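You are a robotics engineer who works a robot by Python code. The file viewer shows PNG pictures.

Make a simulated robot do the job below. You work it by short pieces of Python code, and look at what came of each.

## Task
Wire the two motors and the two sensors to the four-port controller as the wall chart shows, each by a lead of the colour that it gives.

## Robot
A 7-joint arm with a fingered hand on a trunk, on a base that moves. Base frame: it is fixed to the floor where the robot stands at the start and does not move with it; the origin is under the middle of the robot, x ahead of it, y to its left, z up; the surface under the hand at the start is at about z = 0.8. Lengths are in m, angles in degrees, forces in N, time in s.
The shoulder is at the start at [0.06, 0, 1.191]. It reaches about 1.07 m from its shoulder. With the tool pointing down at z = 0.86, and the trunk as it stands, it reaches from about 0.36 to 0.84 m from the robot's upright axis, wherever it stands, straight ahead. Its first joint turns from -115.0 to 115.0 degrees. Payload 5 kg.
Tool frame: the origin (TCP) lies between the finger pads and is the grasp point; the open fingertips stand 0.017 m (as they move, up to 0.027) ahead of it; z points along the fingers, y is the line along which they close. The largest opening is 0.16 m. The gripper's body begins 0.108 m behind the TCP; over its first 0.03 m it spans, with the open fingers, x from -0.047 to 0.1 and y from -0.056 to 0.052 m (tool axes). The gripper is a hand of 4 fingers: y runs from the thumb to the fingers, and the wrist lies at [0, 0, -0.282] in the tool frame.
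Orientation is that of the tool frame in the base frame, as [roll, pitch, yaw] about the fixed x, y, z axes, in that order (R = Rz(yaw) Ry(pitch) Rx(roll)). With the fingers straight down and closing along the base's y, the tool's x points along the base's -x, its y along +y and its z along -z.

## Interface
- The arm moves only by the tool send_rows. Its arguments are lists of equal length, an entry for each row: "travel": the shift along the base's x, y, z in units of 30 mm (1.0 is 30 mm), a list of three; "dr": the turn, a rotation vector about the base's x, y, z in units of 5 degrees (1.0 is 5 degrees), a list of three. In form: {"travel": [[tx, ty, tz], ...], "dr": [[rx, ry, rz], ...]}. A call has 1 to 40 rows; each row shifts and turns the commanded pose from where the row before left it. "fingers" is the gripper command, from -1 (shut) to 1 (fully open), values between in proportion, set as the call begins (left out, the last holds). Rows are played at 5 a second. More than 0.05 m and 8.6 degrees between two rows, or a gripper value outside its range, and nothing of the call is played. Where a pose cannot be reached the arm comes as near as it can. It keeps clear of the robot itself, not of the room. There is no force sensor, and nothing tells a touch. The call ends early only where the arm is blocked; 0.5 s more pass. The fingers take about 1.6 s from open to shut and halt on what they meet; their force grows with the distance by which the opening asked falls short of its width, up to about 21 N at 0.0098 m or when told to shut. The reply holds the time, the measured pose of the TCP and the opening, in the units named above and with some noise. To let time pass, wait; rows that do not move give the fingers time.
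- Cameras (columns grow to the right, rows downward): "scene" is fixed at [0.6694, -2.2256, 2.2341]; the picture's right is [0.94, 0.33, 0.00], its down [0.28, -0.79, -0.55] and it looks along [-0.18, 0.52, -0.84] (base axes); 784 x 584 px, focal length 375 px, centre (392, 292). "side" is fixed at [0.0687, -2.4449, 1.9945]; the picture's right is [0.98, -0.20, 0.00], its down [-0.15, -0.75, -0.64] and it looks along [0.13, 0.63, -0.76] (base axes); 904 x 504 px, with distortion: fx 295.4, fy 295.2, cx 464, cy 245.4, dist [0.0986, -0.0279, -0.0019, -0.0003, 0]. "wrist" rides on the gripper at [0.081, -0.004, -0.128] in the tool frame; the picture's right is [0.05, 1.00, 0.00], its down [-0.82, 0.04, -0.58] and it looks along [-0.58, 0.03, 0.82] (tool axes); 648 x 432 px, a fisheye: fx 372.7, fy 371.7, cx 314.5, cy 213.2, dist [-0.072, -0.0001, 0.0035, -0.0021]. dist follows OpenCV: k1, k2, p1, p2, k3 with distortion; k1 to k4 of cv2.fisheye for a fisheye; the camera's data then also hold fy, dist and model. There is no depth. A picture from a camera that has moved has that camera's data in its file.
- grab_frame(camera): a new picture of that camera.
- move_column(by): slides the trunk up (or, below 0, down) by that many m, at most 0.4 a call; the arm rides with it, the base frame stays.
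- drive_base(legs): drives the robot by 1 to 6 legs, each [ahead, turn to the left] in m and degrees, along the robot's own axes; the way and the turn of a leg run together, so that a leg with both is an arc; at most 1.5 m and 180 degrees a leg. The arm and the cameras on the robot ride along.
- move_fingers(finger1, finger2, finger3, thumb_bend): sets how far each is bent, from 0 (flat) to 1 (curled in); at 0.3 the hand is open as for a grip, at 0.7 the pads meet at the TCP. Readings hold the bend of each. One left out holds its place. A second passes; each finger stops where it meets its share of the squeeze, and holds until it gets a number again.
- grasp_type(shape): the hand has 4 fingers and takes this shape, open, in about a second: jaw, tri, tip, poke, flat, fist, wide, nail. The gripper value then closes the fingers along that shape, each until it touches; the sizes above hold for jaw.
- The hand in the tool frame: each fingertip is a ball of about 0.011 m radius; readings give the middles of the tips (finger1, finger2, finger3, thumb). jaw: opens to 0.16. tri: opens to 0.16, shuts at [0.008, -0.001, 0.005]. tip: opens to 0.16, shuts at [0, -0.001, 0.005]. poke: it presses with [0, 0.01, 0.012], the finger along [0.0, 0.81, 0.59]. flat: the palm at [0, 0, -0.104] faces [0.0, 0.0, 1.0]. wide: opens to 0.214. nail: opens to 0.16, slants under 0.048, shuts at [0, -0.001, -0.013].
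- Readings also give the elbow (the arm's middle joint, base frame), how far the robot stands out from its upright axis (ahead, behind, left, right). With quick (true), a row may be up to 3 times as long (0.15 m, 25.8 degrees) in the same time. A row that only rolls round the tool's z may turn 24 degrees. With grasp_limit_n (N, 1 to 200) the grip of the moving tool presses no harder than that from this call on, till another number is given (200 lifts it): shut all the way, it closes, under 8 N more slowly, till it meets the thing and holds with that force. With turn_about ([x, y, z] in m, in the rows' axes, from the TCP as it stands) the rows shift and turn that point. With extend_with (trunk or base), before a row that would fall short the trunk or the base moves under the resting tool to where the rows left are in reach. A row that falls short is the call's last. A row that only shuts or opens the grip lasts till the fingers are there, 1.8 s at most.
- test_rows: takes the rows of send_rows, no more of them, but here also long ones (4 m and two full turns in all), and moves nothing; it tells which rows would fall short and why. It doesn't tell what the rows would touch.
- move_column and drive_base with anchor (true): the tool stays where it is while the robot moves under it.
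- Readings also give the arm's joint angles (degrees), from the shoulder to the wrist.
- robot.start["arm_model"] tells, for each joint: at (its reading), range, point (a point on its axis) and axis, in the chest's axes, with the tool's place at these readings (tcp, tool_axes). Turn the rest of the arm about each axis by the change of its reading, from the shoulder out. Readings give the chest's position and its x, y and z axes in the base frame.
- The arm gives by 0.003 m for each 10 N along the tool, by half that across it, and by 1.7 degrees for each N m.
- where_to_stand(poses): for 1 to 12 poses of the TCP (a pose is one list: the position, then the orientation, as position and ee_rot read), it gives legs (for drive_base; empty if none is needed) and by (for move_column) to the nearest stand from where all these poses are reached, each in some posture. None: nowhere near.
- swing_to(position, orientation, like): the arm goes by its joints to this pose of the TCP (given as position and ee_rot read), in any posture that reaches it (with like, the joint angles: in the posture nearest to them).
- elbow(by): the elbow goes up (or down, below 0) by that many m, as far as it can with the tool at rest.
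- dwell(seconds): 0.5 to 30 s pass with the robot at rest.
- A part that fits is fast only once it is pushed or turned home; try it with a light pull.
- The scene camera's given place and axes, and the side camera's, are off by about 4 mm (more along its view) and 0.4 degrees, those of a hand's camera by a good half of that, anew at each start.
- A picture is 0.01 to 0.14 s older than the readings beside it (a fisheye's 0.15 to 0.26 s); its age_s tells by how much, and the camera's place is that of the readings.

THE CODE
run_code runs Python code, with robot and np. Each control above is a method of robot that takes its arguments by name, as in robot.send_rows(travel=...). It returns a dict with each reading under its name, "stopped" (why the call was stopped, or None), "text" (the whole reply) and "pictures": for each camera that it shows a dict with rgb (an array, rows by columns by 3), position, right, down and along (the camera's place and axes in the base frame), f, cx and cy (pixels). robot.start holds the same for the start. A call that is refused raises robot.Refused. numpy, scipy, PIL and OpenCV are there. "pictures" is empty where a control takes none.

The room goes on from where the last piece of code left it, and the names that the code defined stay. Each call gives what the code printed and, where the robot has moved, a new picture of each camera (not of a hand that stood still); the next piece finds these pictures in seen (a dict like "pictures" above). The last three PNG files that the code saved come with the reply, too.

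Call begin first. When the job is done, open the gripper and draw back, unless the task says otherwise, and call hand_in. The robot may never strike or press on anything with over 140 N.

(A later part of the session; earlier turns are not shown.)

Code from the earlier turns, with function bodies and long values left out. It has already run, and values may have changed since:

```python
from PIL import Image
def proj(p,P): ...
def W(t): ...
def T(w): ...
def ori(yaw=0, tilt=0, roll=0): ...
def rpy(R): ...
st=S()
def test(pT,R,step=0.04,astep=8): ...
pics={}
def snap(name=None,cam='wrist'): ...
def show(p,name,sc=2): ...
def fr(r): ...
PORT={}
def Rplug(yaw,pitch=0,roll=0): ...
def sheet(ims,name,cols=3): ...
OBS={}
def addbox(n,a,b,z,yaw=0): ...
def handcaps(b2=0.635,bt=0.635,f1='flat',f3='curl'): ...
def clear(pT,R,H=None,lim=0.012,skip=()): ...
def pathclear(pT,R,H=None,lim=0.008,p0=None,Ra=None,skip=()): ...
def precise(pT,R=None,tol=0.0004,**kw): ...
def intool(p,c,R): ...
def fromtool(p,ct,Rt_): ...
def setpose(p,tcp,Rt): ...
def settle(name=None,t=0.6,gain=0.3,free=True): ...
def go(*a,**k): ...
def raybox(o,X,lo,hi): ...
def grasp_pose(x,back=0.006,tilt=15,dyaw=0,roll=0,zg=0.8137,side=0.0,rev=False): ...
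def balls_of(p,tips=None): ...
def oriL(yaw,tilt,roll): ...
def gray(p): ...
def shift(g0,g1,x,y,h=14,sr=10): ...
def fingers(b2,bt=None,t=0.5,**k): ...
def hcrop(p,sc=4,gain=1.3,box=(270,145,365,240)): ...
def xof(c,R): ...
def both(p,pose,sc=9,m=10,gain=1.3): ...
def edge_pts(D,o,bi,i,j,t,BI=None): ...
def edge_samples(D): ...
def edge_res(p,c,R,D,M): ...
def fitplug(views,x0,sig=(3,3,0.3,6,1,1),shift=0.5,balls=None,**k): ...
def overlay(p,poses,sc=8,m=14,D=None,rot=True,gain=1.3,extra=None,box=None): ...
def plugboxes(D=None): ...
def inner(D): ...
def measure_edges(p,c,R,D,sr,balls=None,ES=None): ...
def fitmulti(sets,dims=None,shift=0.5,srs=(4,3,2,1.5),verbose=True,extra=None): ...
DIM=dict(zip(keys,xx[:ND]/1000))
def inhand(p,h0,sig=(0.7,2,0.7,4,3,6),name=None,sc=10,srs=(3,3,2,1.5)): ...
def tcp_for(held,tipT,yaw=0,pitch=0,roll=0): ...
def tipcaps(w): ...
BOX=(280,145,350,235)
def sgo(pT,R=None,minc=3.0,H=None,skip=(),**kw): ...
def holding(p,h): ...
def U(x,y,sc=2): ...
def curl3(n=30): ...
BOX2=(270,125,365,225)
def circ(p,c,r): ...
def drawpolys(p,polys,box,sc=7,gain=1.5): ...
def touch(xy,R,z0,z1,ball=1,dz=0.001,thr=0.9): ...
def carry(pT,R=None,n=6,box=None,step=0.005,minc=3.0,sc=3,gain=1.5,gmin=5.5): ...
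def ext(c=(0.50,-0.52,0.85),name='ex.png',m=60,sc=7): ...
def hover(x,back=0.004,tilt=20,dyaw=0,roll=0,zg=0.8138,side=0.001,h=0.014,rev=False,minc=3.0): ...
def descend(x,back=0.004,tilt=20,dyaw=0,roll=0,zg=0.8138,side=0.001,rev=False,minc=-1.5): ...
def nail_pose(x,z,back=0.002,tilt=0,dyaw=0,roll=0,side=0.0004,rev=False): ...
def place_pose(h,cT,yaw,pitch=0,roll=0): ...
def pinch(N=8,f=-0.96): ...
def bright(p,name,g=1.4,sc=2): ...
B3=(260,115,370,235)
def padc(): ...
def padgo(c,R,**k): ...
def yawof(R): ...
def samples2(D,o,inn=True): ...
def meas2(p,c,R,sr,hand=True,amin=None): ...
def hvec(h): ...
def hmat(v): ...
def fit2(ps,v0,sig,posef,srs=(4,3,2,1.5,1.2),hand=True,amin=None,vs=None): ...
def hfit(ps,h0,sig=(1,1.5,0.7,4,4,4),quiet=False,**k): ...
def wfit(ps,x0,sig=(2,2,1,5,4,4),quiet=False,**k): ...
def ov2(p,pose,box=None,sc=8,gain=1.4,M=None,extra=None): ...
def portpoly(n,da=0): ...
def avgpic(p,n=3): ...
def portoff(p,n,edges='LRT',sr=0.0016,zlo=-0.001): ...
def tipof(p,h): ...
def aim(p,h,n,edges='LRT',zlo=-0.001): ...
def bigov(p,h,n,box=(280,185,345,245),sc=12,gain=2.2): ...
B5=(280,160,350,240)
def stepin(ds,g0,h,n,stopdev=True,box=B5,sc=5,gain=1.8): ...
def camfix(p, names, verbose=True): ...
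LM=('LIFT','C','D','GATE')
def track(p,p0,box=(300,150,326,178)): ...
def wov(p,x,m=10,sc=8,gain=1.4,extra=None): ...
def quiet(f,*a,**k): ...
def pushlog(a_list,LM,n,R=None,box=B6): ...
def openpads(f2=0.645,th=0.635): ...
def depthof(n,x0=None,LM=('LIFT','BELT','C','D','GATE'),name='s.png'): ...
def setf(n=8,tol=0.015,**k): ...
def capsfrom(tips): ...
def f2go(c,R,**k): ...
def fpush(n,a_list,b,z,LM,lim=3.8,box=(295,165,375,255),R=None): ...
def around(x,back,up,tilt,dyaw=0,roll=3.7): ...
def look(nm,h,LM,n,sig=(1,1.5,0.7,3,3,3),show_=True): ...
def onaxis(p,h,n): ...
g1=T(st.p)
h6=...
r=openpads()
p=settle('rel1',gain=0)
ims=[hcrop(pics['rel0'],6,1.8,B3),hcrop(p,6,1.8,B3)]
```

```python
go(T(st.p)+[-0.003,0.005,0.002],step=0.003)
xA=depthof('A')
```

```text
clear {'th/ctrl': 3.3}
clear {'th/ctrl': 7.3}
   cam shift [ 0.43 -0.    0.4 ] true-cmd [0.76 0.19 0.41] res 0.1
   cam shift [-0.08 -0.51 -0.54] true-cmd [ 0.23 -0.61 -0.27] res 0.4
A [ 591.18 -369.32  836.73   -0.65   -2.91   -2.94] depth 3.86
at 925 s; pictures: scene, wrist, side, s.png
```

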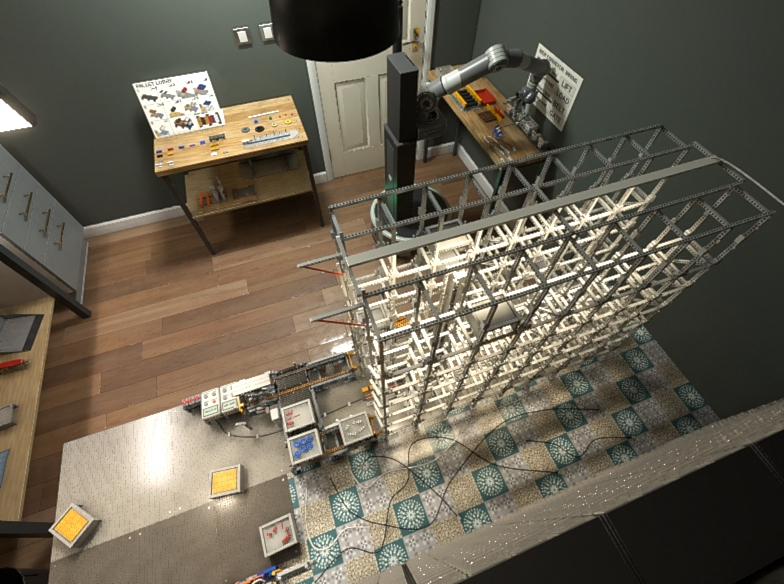

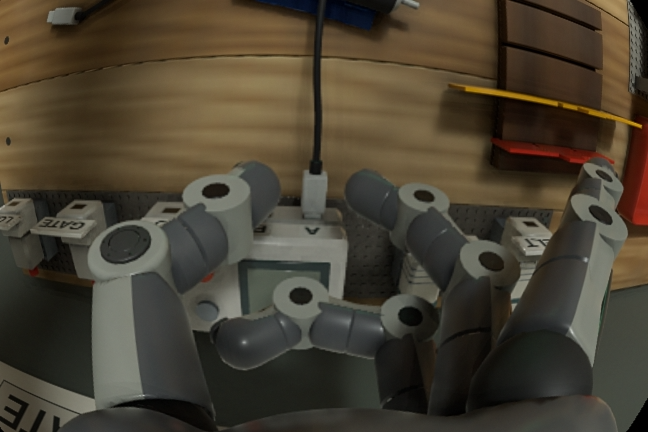

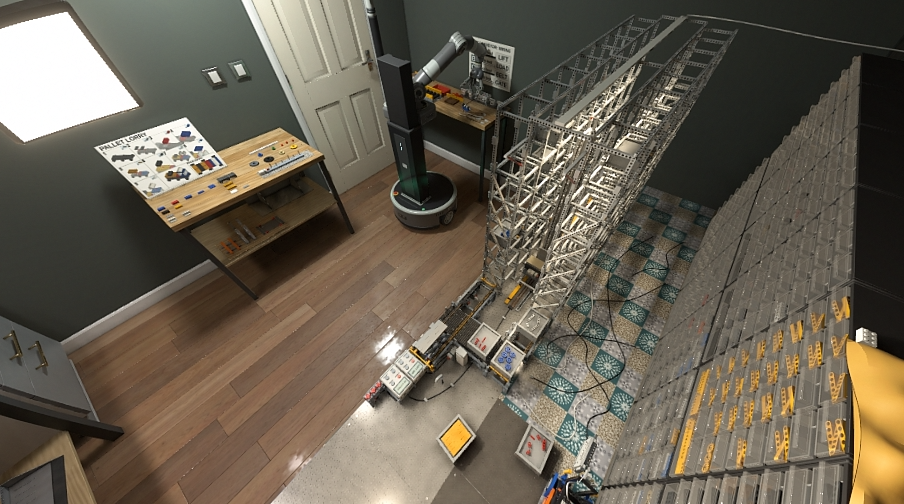

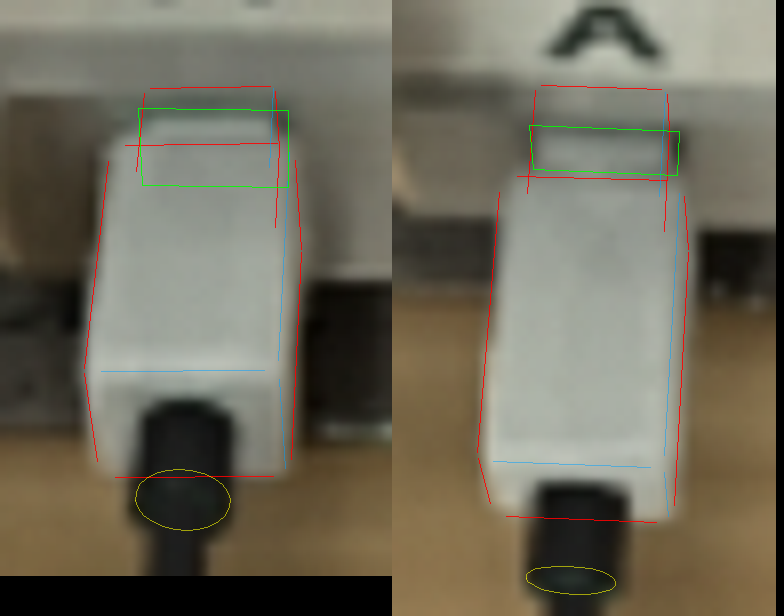

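```python
print(list(pics.keys())[-40:])
for k in list(pics.keys())[-22:]:
    p=pics[k]
    if 'tcp' in p: print(k,np.round(T(p['tcp'])*1000,1),np.round(p.get('dev',0),1), None if 'tips' not in p else (p['tips'][1],p['tips'][3]))
```

```text
['t8', 't9', 't10', 't11', 't12', 't13', 't14', 't15', 't16', 't17', 't18', 't19', 'a0', 'a1', 'i', 'a2', 'a3', 'a4', 'a5', 'a6', 'a7', 'da', 'db', 'pk', 'pu0', 'dc', 'r0', 'r1', 'r2', 'r3', 'r4', 'd1.5', 'd3', 'd4.5', 'd6', 'd7.5', 'd9', 'd10', 'rel0', 'rel1']
a5 [ 590.7 -368.9  841.7] [ 0.8  0.4 -0.4] (array([0.0003, 0.0216, 0.0062]), array([-0.0005, -0.0265,  0.004 ]))
a6 [ 563.1 -368.9  873.8] [-0.5 -0.9 -0.5] (array([0.0003, 0.0216, 0.0062]), array([-0.0005, -0.0265,  0.004 ]))
a7 [ 574.5 -370.2  885.3] [-0.2 -0.2  0.7] (array([0.0003, 0.0216, 0.0062]), array([-0.0005, -0.0265,  0.004 ]))
da [ 565.3 -369.3  873.9] [1.7 1.  0. ] (array([-0.0007,  0.0225,  0.0068]), array([ 0.0003, -0.0272,  0.0052]))
db [ 575.7 -370.6  885.1] [ 1.6 -0.5  1.3] (array([-0.0007,  0.0225,  0.0068]), array([ 0.0003, -0.0272,  0.0052]))
pk [ 530.5 -399.2  949.9] [ 1.   1.5 -0.2] (array([ 0.0004,  0.0138, -0.0386]), array([-0.0005,  0.    ,  0.0042]))
pu0 [ 556.6 -382.1  849.8] [ 0.4 -0.9 -0.1] (array([0.0004, 0.0115, 0.0062]), array([-0.0002, -0.1169, -0.0121]))
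dc [ 564.6 -400.6  900.8] [-0.2  0.9  0.1] (array([0.0002, 0.0409, 0.0052]), array([-0.0002, -0.1169, -0.0121]))
r0 [ 581.5 -366.9  838.4] [0.6 0.4 1.5] (array([0.    , 0.0213, 0.0059]), array([ 0.    , -0.0255,  0.0044]))
r1 [ 580.8 -369.9  838.6] [-0.7 -1.8  1.2] (array([-0.0001,  0.0191,  0.0036]), array([-0.0004, -0.0117,  0.0026]))
r2 [ 580.6 -370.9  838.7] [-0.7 -0.1  1.3] (array([-0.0002,  0.0198,  0.0039]), array([ 0.0004, -0.0105,  0.0025]))
r3 [ 580.4 -371.6  838.7] [-0.2  0.5  0.4] (array([-0.0002,  0.0198,  0.0039]), array([ 0.0004, -0.0105,  0.0025]))
r4 [ 582.1 -377.4  840.5] [ 0.3 -1.1 -0.5] (array([0.0002, 0.0209, 0.0045]), array([-0.0003, -0.0098,  0.0018]))
d1.5 [ 582.9 -377.4  840.8] [-1.1 -0.6  1.1] (array([0.0002, 0.0209, 0.0045]), array([-0.0003, -0.0098,  0.0018]))
d3 [ 583.7 -377.   840.9] [-1.5 -0.4  1.2] (array([0.0002, 0.0209, 0.0045]), array([-0.0003, -0.0098,  0.0018]))
d4.5 [ 584.5 -377.3  841. ] [-3.1 -0.8  0.4] (array([0.0002, 0.0209, 0.0045]), array([-0.0003, -0.0098,  0.0018]))
d6 [ 588.9 -376.6  840.7] [ 1.8 -1.1 -0.1] (array([-0.0003,  0.0193,  0.0041]), array([-0.0004, -0.006 ,  0.    ]))
d7.5 [ 589.1 -376.8  840.5] [ 0.5 -0.9 -0.3] (array([-0.0003,  0.0193,  0.0041]), array([-0.0004, -0.006 ,  0.    ]))
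d9 [ 589.3 -376.5  840.9] [-1.5 -0.7  0.1] (array([-0.0003,  0.0193,  0.0041]), array([-0.0002, -0.0066,  0.0013]))
d10 [ 589.7 -376.4  840.7] [-2.1 -0.7 -0. ] (array([-0.0003,  0.0193,  0.0041]), array([ 0.0004, -0.0065,  0.0002]))
rel0 [ 589.3 -376.6  840.5] [ 0.7 -0.6  0.1] (array([-0.0002,  0.02  ,  0.0047]), array([ 0.0004, -0.0065,  0.0002]))
rel1 [ 589.5 -376.4  840.7] [ 1.2 -0.1  0.5] (array([-0.0007,  0.0225,  0.0068]), array([ 0.0003, -0.0272,  0.0052]))
at 925 s; pictures: none, as the robot has not moved
```

```python
ks=['r0','r4','d1.5','d3','d4.5','d6','d7.5','d10','rel0','rel1']
ims=[]
for k in ks:
    p=pics[k]
    im=ov2(p,(W(xA[:3]/1000),Rplug(*xA[3:])),box=(295,150,365,235),sc=5,gain=1.8,extra=[portpoly('A')])
    ims.append(im)
sheet(ims,'a.png',5)
```

```text
at 925 s; pictures: a.png
```

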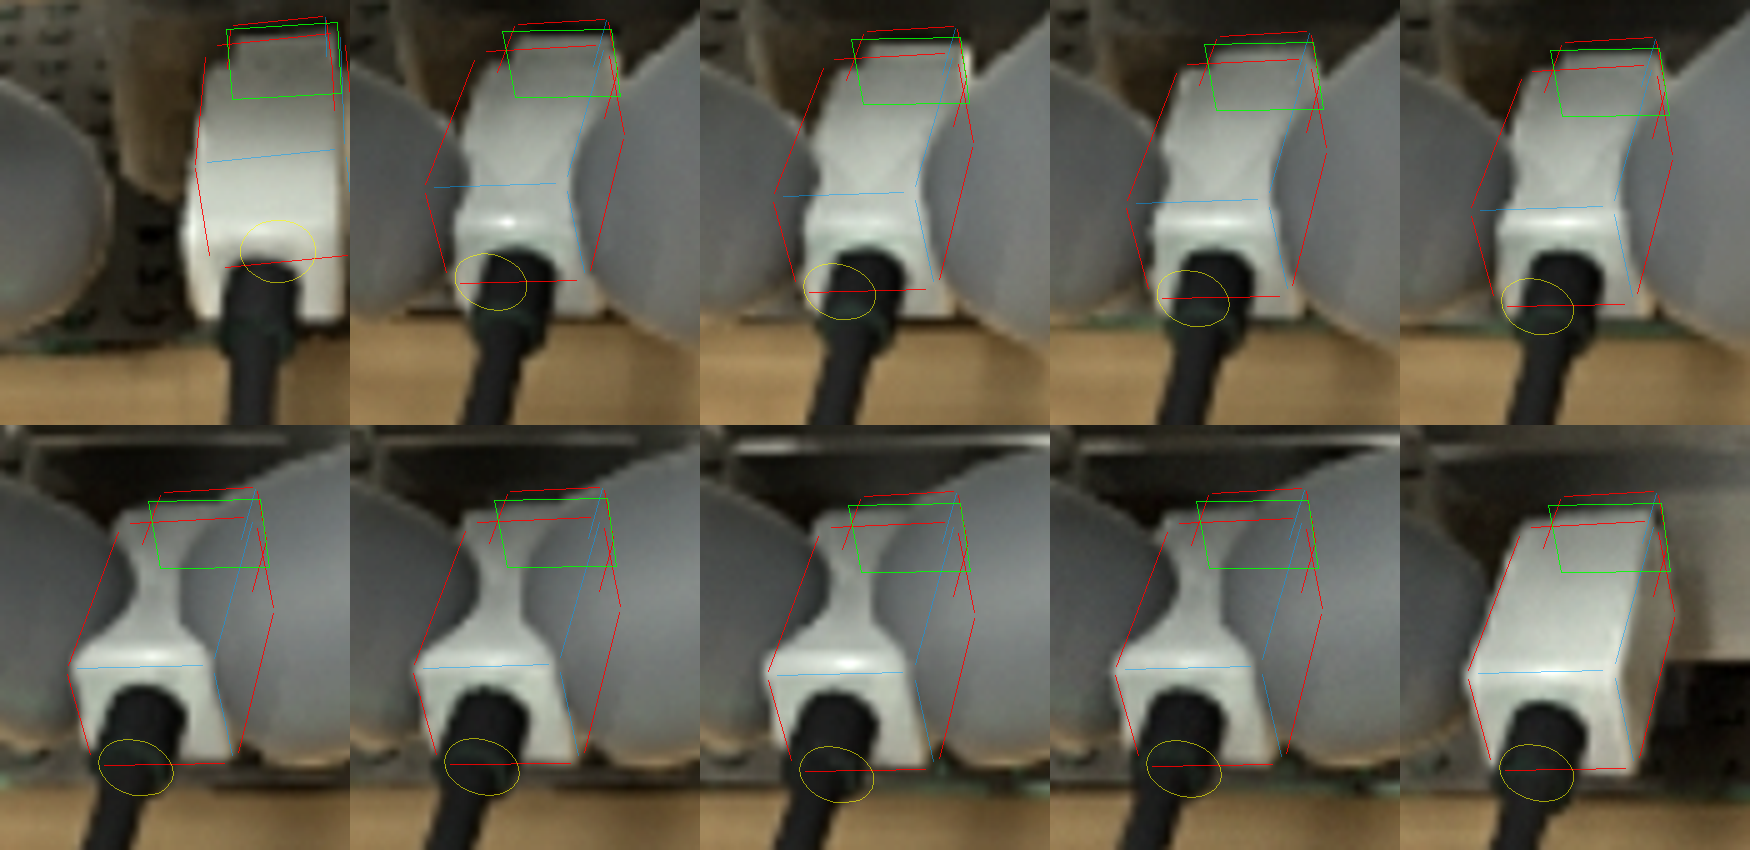

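```python
xs=np.array([xA[0],PORT['A'][1]*1000,PORT['A'][2]*1000,0,0,0])
c,Rh=around(xs,0.006,0.0,18,roll=3.7)
print(c)
padgo(c+[-0.004,0,0.02],Rh,step=0.012,astep=4,minc=2); padgo(c,Rh,step=0.005,minc=2)
p=avgpic(quiet(settle,'q0'),2); camfix(p,('LIFT','GATE','BELT','D'))
print(np.round(T(p['tcp']+p['Rt']@np.array([0,0,0.005]))*1000,1))
sheet([ov2(p,(W(xA[:3]/1000),Rplug(*xA[3:])),box=(250,130,390,240),sc=6,gain=1.6,extra=[portpoly('A')])],'a.png',1)
```

```text
[ 0.58518401 -0.36930764  0.83651889]
   cam shift [-0.46 -0.35 -0.32] true-cmd [-0.72 -0.23 -0.25] res 0.12
[ 584.  -369.4  836.4]
at 929 s; pictures: scene, wrist, side, a.png
```

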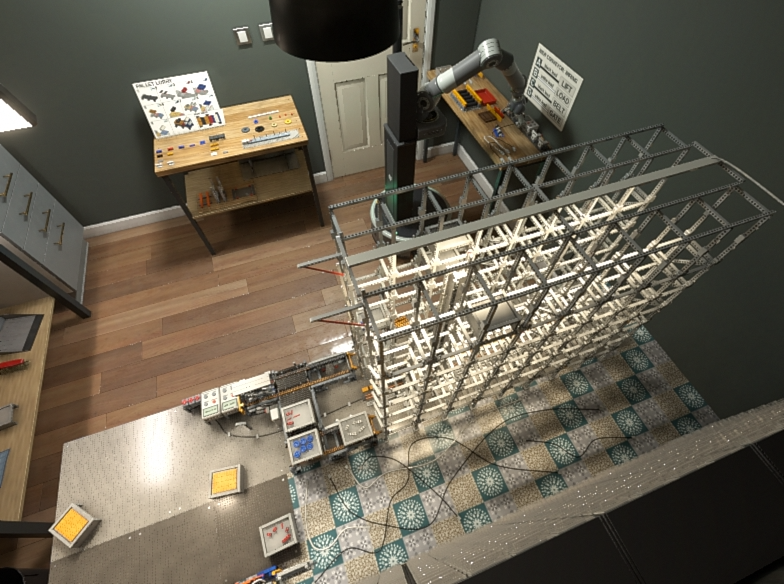

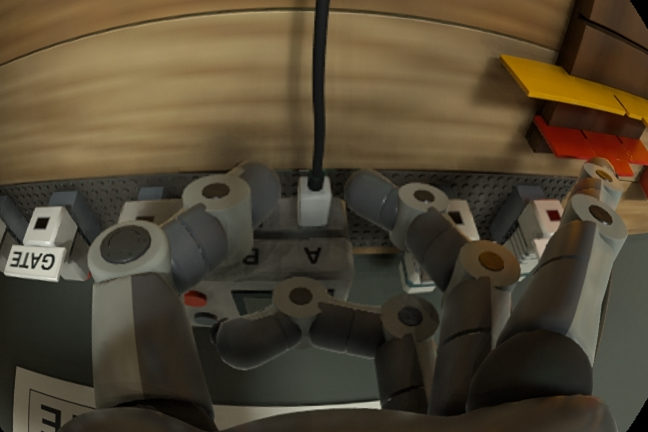

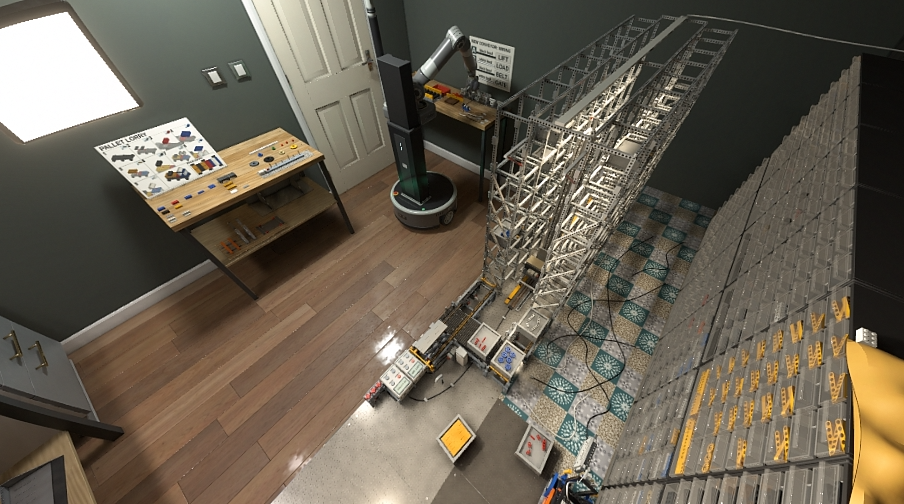

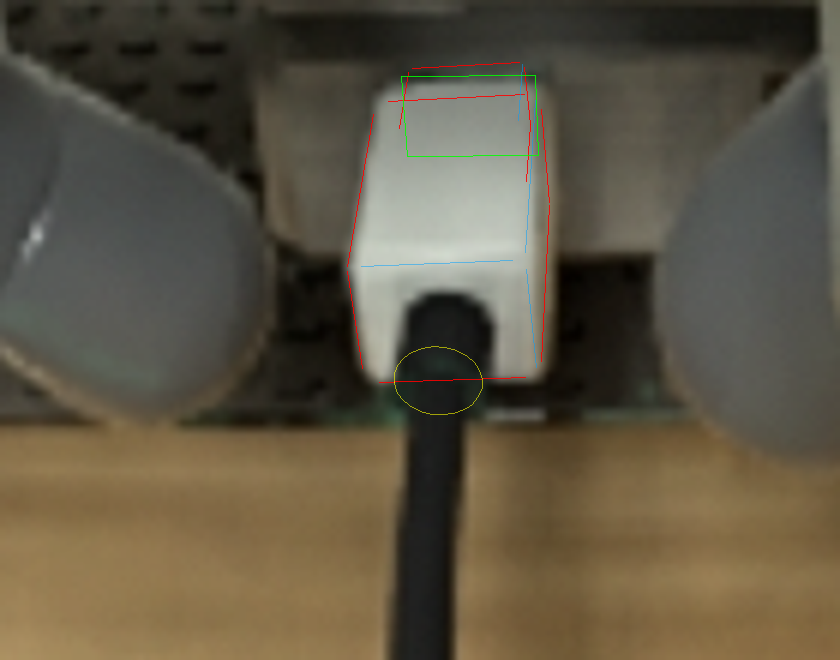

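```python
go(T(st.p)+[0.0022,-0.001,0],step=0.002)
p0=avgpic(quiet(settle,'q1',gain=0),2); LMA=('LIFT','GATE','BELT','D'); camfix(p0,LMA)
r=robot.move_fingers(finger2=0.76,thumb_bend=0.76); st.last=r; fr(r)
p=avgpic(quiet(settle,'q2',gain=0,t=1.0),2); camfix(p,LMA); fr(st.last)
poseA=(W(xA[:3]/1000),Rplug(*xA[3:]))
def ovA(p,pose=None,n='A',box=(280,150,355,235),sc=5): return ov2(p,pose or poseA,box=box,sc=sc,gain=1.8,extra=[portpoly(n)])
sheet([ovA(p0),ovA(p)],'a.png',2)
```

```text
cam shift [ 0.05 -0.76  0.24] true-cmd [ 0.22 -0.74 -0.12] res 0.54
w 0.1327 bend [0.0, 0.67, 1.0, 0.68] tips [[0.0294, 0.1285, -0.0187], [0.0002, 0.0172, 0.0037], [-0.0297, -0.0253, -0.052], [0.0004, -0.0143, 0.0029]] None
   cam shift [-0.1  -0.83  0.13] true-cmd [ 0.07 -1.04 -0.28] res 0.18
w 0.1327 bend [0.0, 0.67, 1.0, 0.68] tips [[0.0294, 0.1285, -0.0187], [0.0002, 0.0172, 0.0037], [-0.0297, -0.0253, -0.052], [0.0004, -0.0143, 0.0029]] None
at 932 s; pictures: scene, wrist, side, a.png
```

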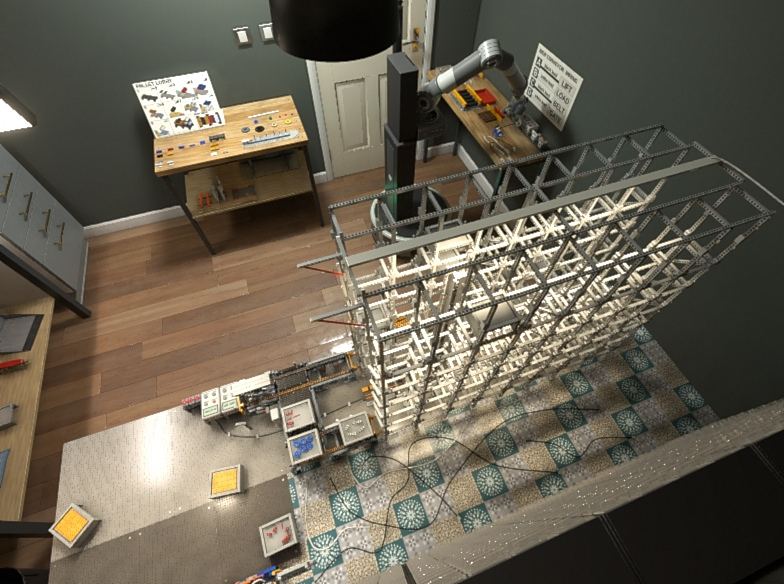

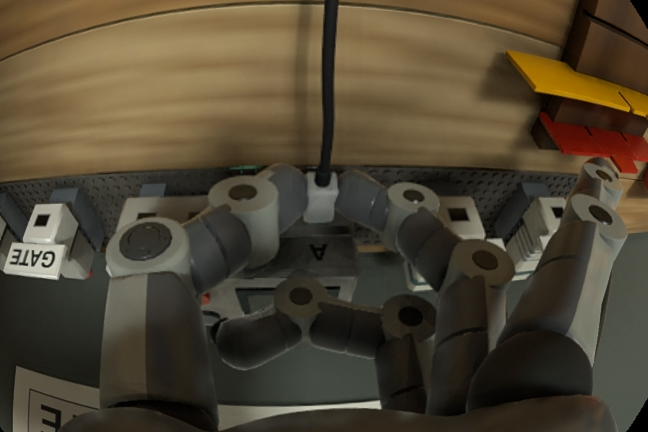

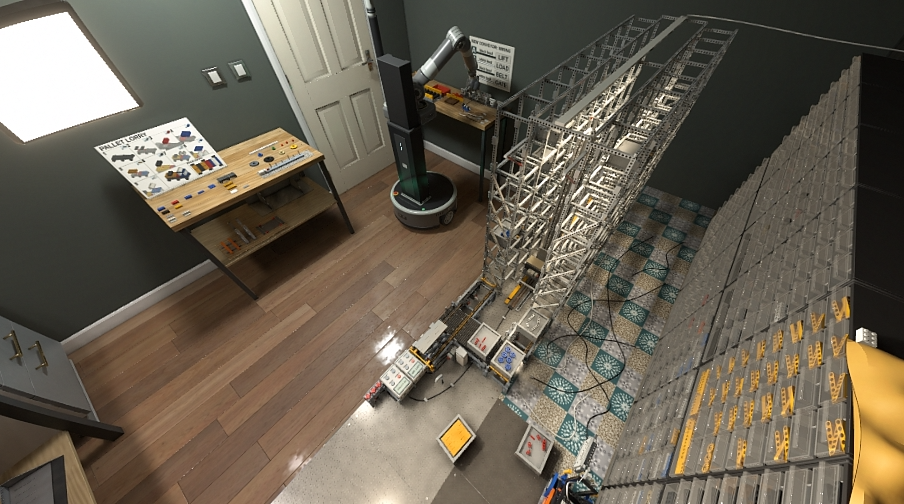

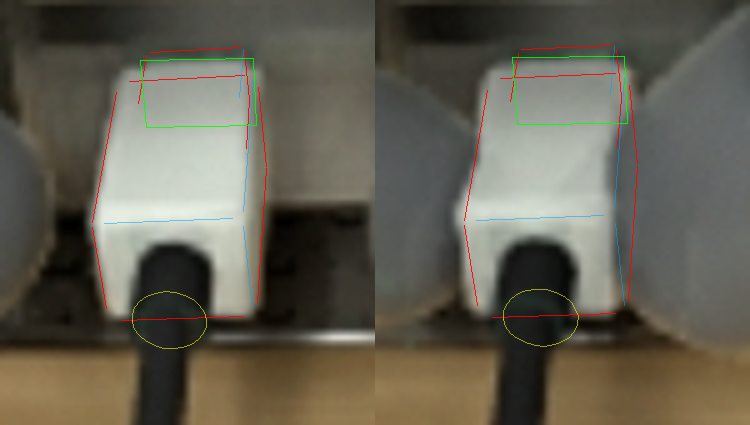

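```python
g2=T(st.p).copy(); ims=[]
def stepA(d,nm,g,LM=LMA,n='A',off=(0,0)):
    go(g+[d/1000,off[0]/1000,off[1]/1000],step=0.001); p=avgpic(quiet(settle,nm,gain=0,t=0.5),1); camfix(p,LM,False); t=st.last['fingertips']
    print(nm,'true',np.round((T(p['tcp'])-g)*1000,2),'true-cmd',np.round(T(p['tcp']-st.p)*1000,2),'dev',np.round(p['dev'],1),t[1][1:],t[3][1:])
    return p
for d in (-0.8,-1.6,-2.4):
    p=stepA(d,'pl%g'%d,g2); ims.append(ovA(p))
sheet([ovA(pics['q2'])]+ims,'a.png',4)
```

```text
pl-0.8 true [-0.21 -0.97  0.22] true-cmd [ 0.59 -0.97  0.22] dev [ 0.8 -0.3 -0.3] [0.0172, 0.0037] [-0.0143, 0.0029]
pl-1.6 true [-0.55 -1.6  -0.06] true-cmd [ 1.05 -1.6  -0.06] dev [ 1.5 -1.3  0.4] [0.0172, 0.0037] [-0.0143, 0.0029]
pl-2.4 true [-1.31 -1.17 -0.4 ] true-cmd [ 1.09 -1.17 -0.4 ] dev [ 1.4 -0.7 -0.9] [0.0172, 0.0037] [-0.0143, 0.0029]
at 935 s; pictures: scene, wrist, side, a.png
```

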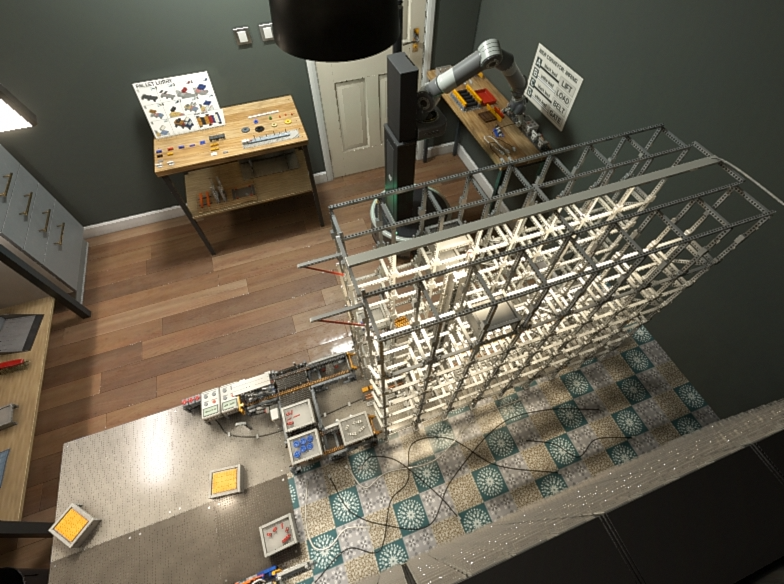

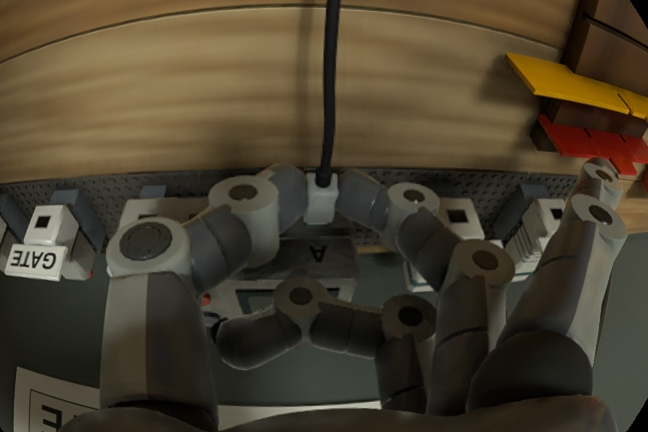

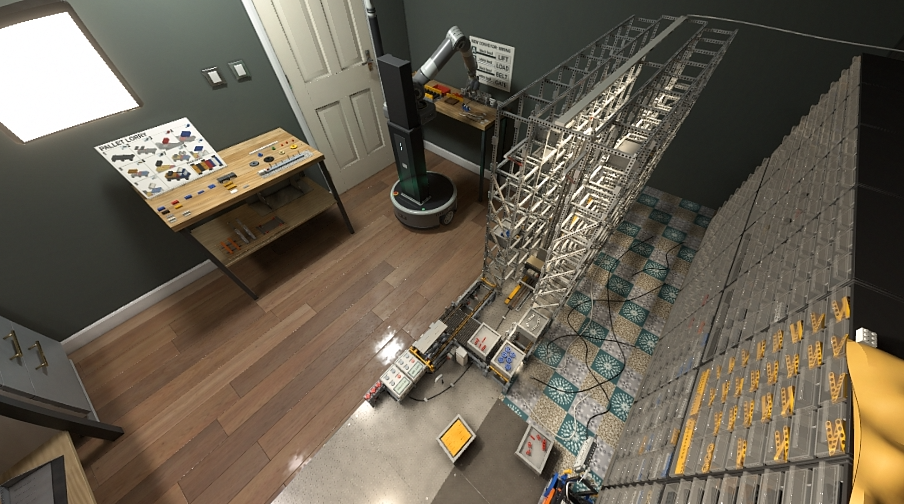

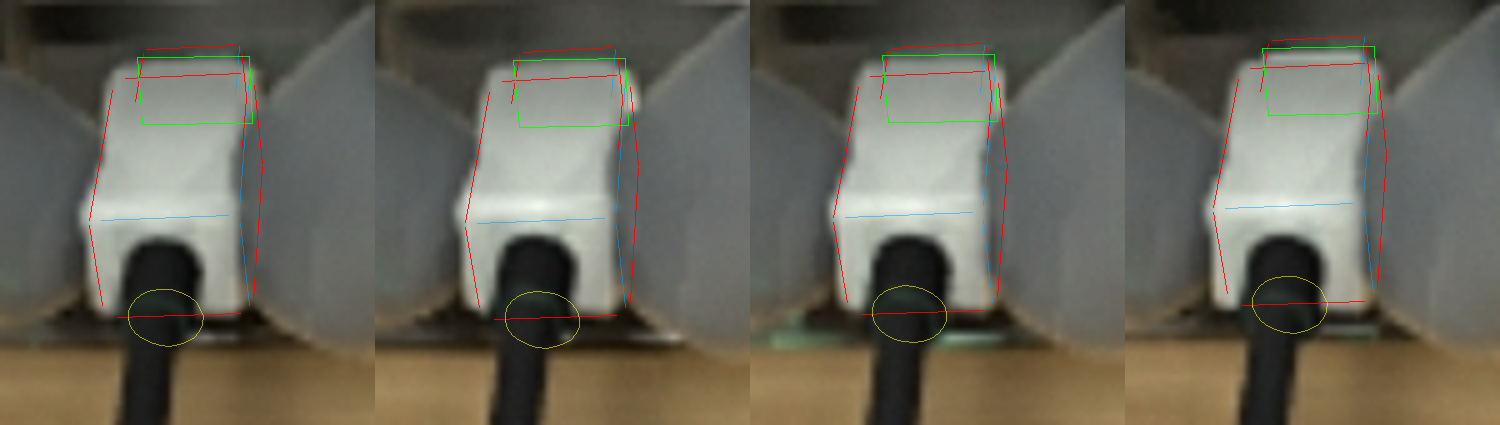

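```python
ims=[]
for d in (0,1.2,2.2,3.2,4.2):
    p=stepA(d,'ps%g'%d,g2,off=(-0.3,0)); ims.append(ovA(p))
sheet(ims,'a.png',5)
```

```text
ps0 true [-0.37 -1.2   0.15] true-cmd [-0.37 -0.9   0.15] dev [0.1 0.  0.4] [0.0172, 0.0037] [-0.0143, 0.0029]
ps1.2 true [ 0.17 -1.13 -0.16] true-cmd [-1.03 -0.83 -0.16] dev [-0.7 -0.1  0.2] [0.0172, 0.0037] [-0.0143, 0.0029]
ps2.2 true [ 0.54 -1.2   0.33] true-cmd [-1.66 -0.9   0.33] dev [-1.1 -1.3 -0.4] [0.0172, 0.0037] [-0.0143, 0.0029]
ps3.2 true [ 2.43 -1.27  0.5 ] true-cmd [-0.77 -0.97  0.5 ] dev [ 0.1 -0.7  0.9] [0.0172, 0.0037] [-0.0134, 0.0036]
ps4.2 true [ 2.81 -1.19  0.45] true-cmd [-1.39 -0.89  0.45] dev [-0.7 -0.6  0.9] [0.0172, 0.0037] [-0.0134, 0.0036]
at 940 s; pictures: scene, wrist, side, a.png
```

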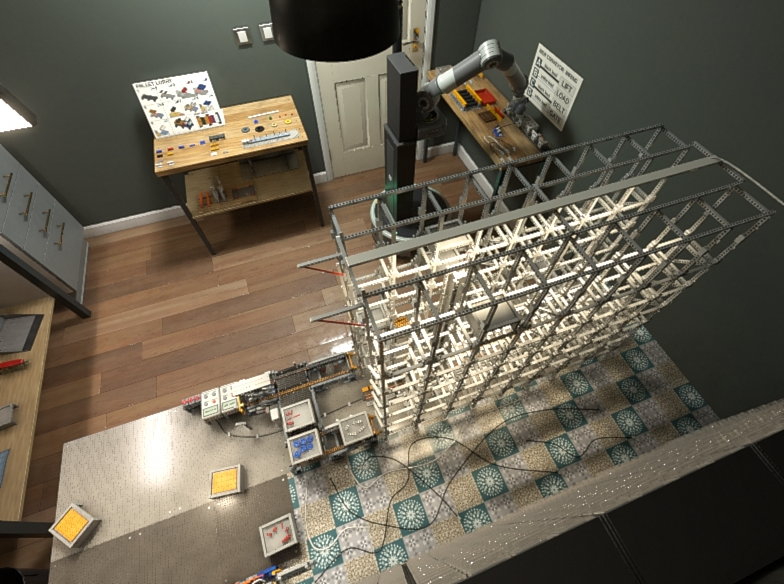

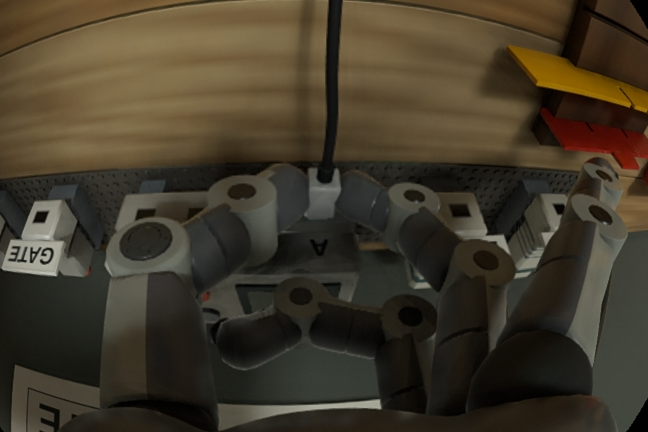

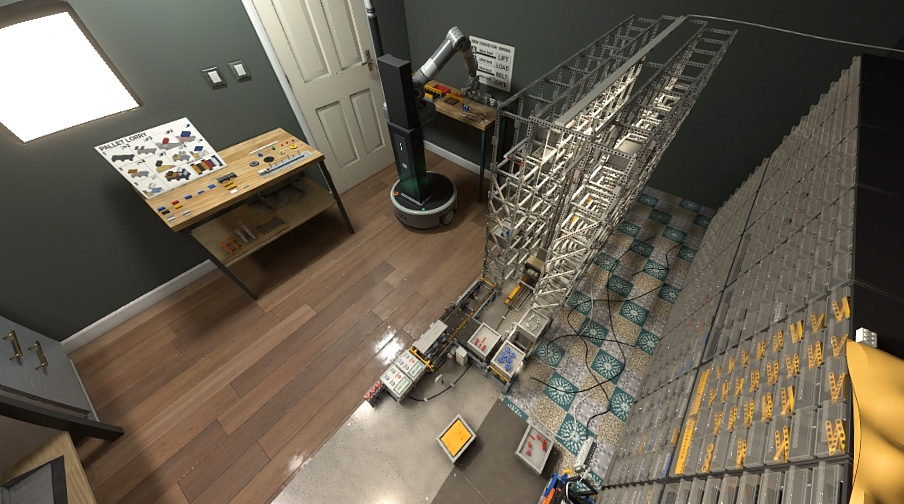

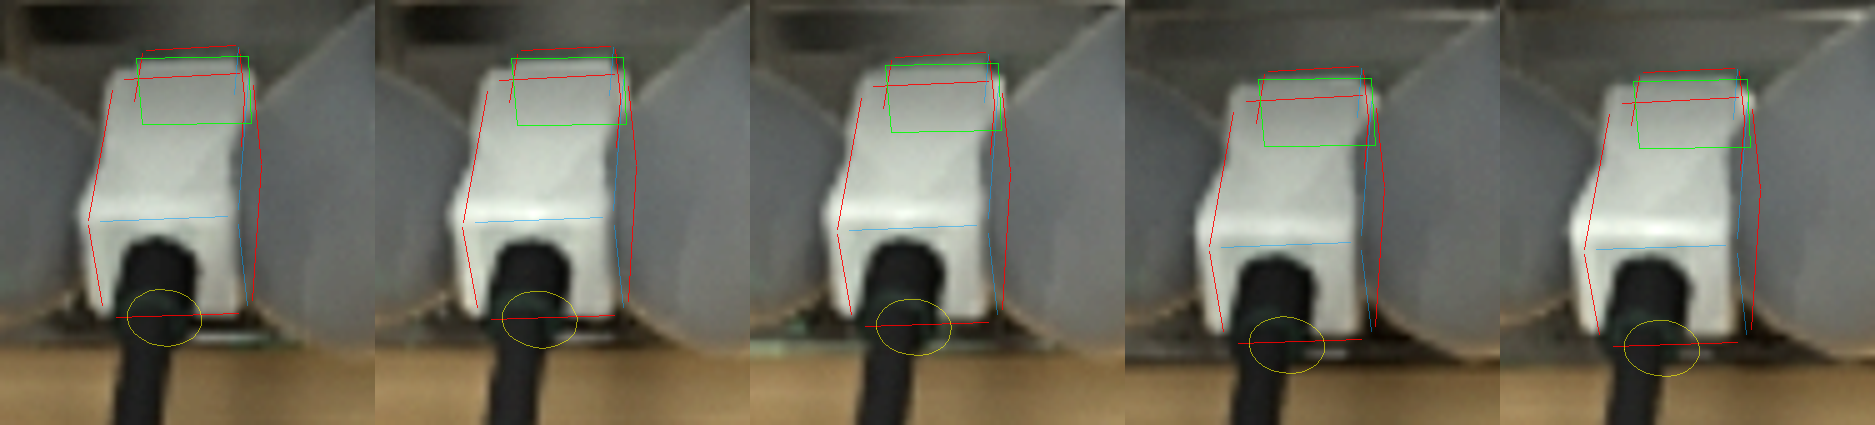

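```python
go(g2+[0.0028,-0.0003,0],step=0.001); r=openpads(); fr(r)
go(T(st.p)+[-0.004,0.001,0.004],step=0.004)
sgo([0.56,-0.385,0.90],ori(0,20,0),step=0.012,minc=1)
sgo([0.56,-0.42,0.93],ori(0,20,0),step=0.015,minc=3)
setf(12,finger1=0,finger2=0,finger3=0,thumb_bend=0)
print(test([0.64,-0.43,0.895],ori(0,58,0)))
print(clear([0.64,-0.43,0.895],ori(0,58,0),capsfrom(st.last['fingertips']),lim=0.04))
```

```text
w 0.1441 bend [0.0, 0.64, 1.0, 0.63] tips [[0.0294, 0.1285, -0.0187], [-0.0007, 0.0229, 0.0056], [-0.0297, -0.0253, -0.052], [-0.0004, -0.0256, 0.0042]] None
clear {'th/ctrl': 7.7}
9 w 0.2283 bend [0.0, 0.0, 0.0, 0.0] tips [[0.0294, 0.1285, -0.0187], [-0.0003, 0.1293, -0.0185], [-0.0306, 0.1279, -0.0177], [0.0004, -0.1121, -0.0081]] None
every row is in reach
fingertips at the last pose, as now bent (base frame): [[0.663, 0.152, 0.879], [0.674, 0.162, 0.905], [0.689, 0.172, 0.93], [0.834, -0.018, 0.899]]
{'f1/ctrl': 27.0, 'f1/LIFT': 15.0, 'f2/LIFTlab': 20.2, 'f1/LIFTlab': -8.0, 'f2/LIFTbody': 27.3, 'f1/LIFTbody': 2.5, 'th/GATE': 33.0, 'th/GATElab': 17.8, 'th/GATEbody': 19.8, 'th/LOADlab': 33.3}
at 957 s; pictures: scene, wrist, side
```

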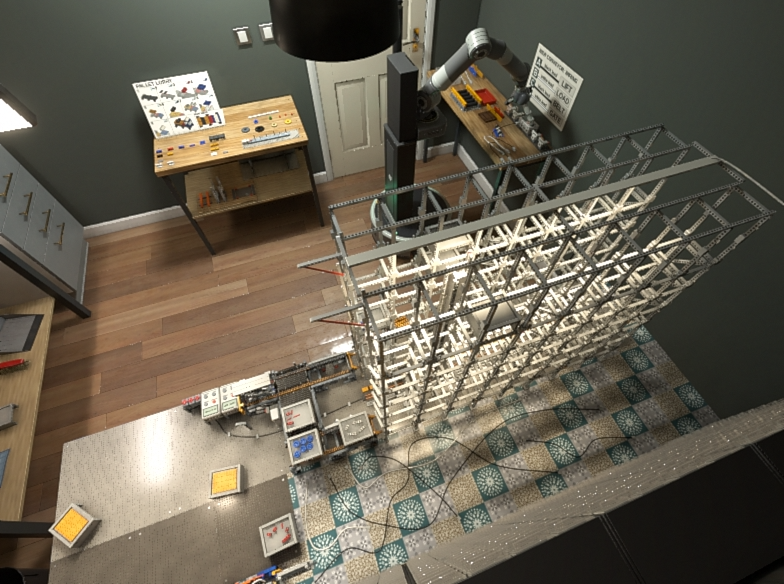

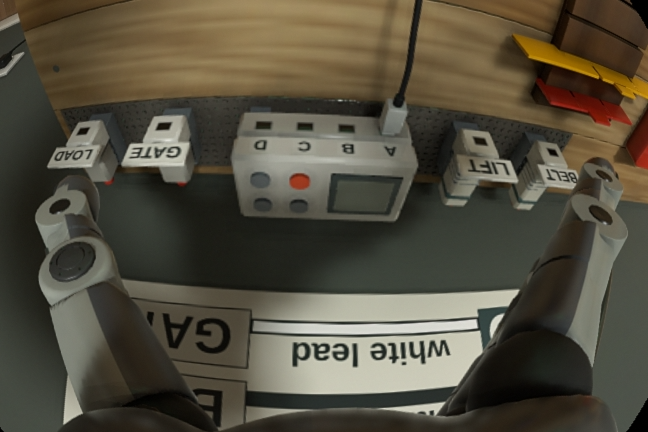

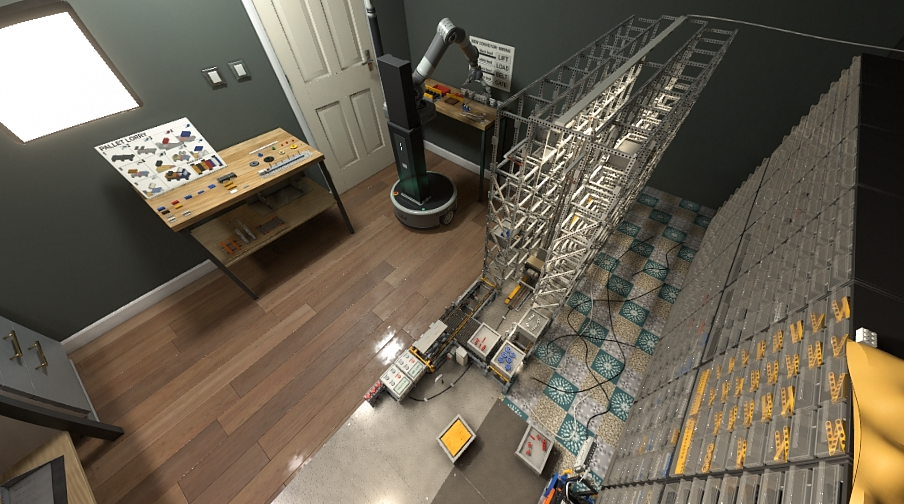

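```python
H=capsfrom(st.last['fingertips'])
def campose(pT,R):
    q=dict(pics['q0']); setpose(q,W(pT),R); return q
res_=[]
for tilt in (20,30,40,50,58):
    R=ori(0,tilt,0)
    for a in np.arange(0.56,0.68,0.01):
        for z in np.arange(0.85,0.93,0.005):
            pT=[a,-0.43,z]; q=campose(pT,R); uv=proj(q,W(PORT['C'])); d=T(q['position'])-PORT['C']
            if not (25<uv[1]<400): continue
            c=clear(pT,R,H,lim=0.009)
            if c: continue
            res_.append((np.linalg.norm(d),np.degrees(np.arctan2(d[2],-d[0])),tilt,a,z,uv[1]))
res_=np.array(res_)
for lo,hi in ((10,20),(20,30),(30,40),(40,50),(50,60),(60,80)):
    m=res_[(res_[:,1]>lo)&(res_[:,1]<=hi)]
    if len(m): print(lo,hi,np.round(m[np.argmin(m[:,0])],3))
```

```text
10 20 [ 0.169 17.839 58.     0.6    0.89  78.12 ]
20 30 [ 0.154 23.695 58.     0.62   0.9   41.842]
30 40 [ 0.157 34.301 50.     0.63   0.905 25.851]
40 50 [ 0.165 41.553 40.     0.63   0.9   42.607]
50 60 [ 0.16  54.219 30.     0.65   0.895 26.325]
60 80 [ 0.158 64.162 20.     0.66   0.885 26.684]
at 957 s; pictures: none, as the robot has not moved
```

```python
def avgf(p,n=10):
    acc=p['rgb'].astype(np.float32)
    for i in range(n): acc=acc+snap()['rgb']
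    p['f']=acc/(n+1) if False else p.get('f'); p['avg']=acc/(n+1); p['rgb']=np.clip(np.round(p['avg']),0,255).astype(np.uint8); return p
V=[]
for a,z,tilt in ((0.62,0.90,30),(0.61,0.905,45),(0.60,0.895,58)):
    sgo([a,-0.43,z+0.01],ori(0,tilt,0),step=0.02,astep=5,minc=6); sgo([a,-0.43,z],step=0.01,minc=6)
    p=avgf(quiet(settle,'v%d'%tilt),10); camfix(p,('B','C','D','GATE','LIFT')); V.append(p)
ims=[]
for p in V:
    for n in ('B','C','D','GATE'):
        uv=proj(p,W(PORT[n])); x0,y0=int(uv[0]-18),int(uv[1]-14); a=p['avg'][y0:y0+28,x0:x0+36]
        a=(a/np.percentile(a,70)).clip(0,1)**0.55*255
        ims.append(Image.fromarray(a.astype(np.uint8)).resize((36*12,28*12),Image.BICUBIC).rotate(180))
sheet(ims,'a.png',4)
```

```text
cam shift [ 0.26 -0.17 -0.22] true-cmd [ 0.6  -0.26 -0.34] res 0.19
   cam shift [0.38 0.39 0.04] true-cmd [0.63 0.55 0.02] res 0.13
   cam shift [ 0.59  0.68 -0.12] true-cmd [ 0.99  0.63 -0.16] res 0.13
at 965 s; pictures: scene, wrist, side, a.png
```

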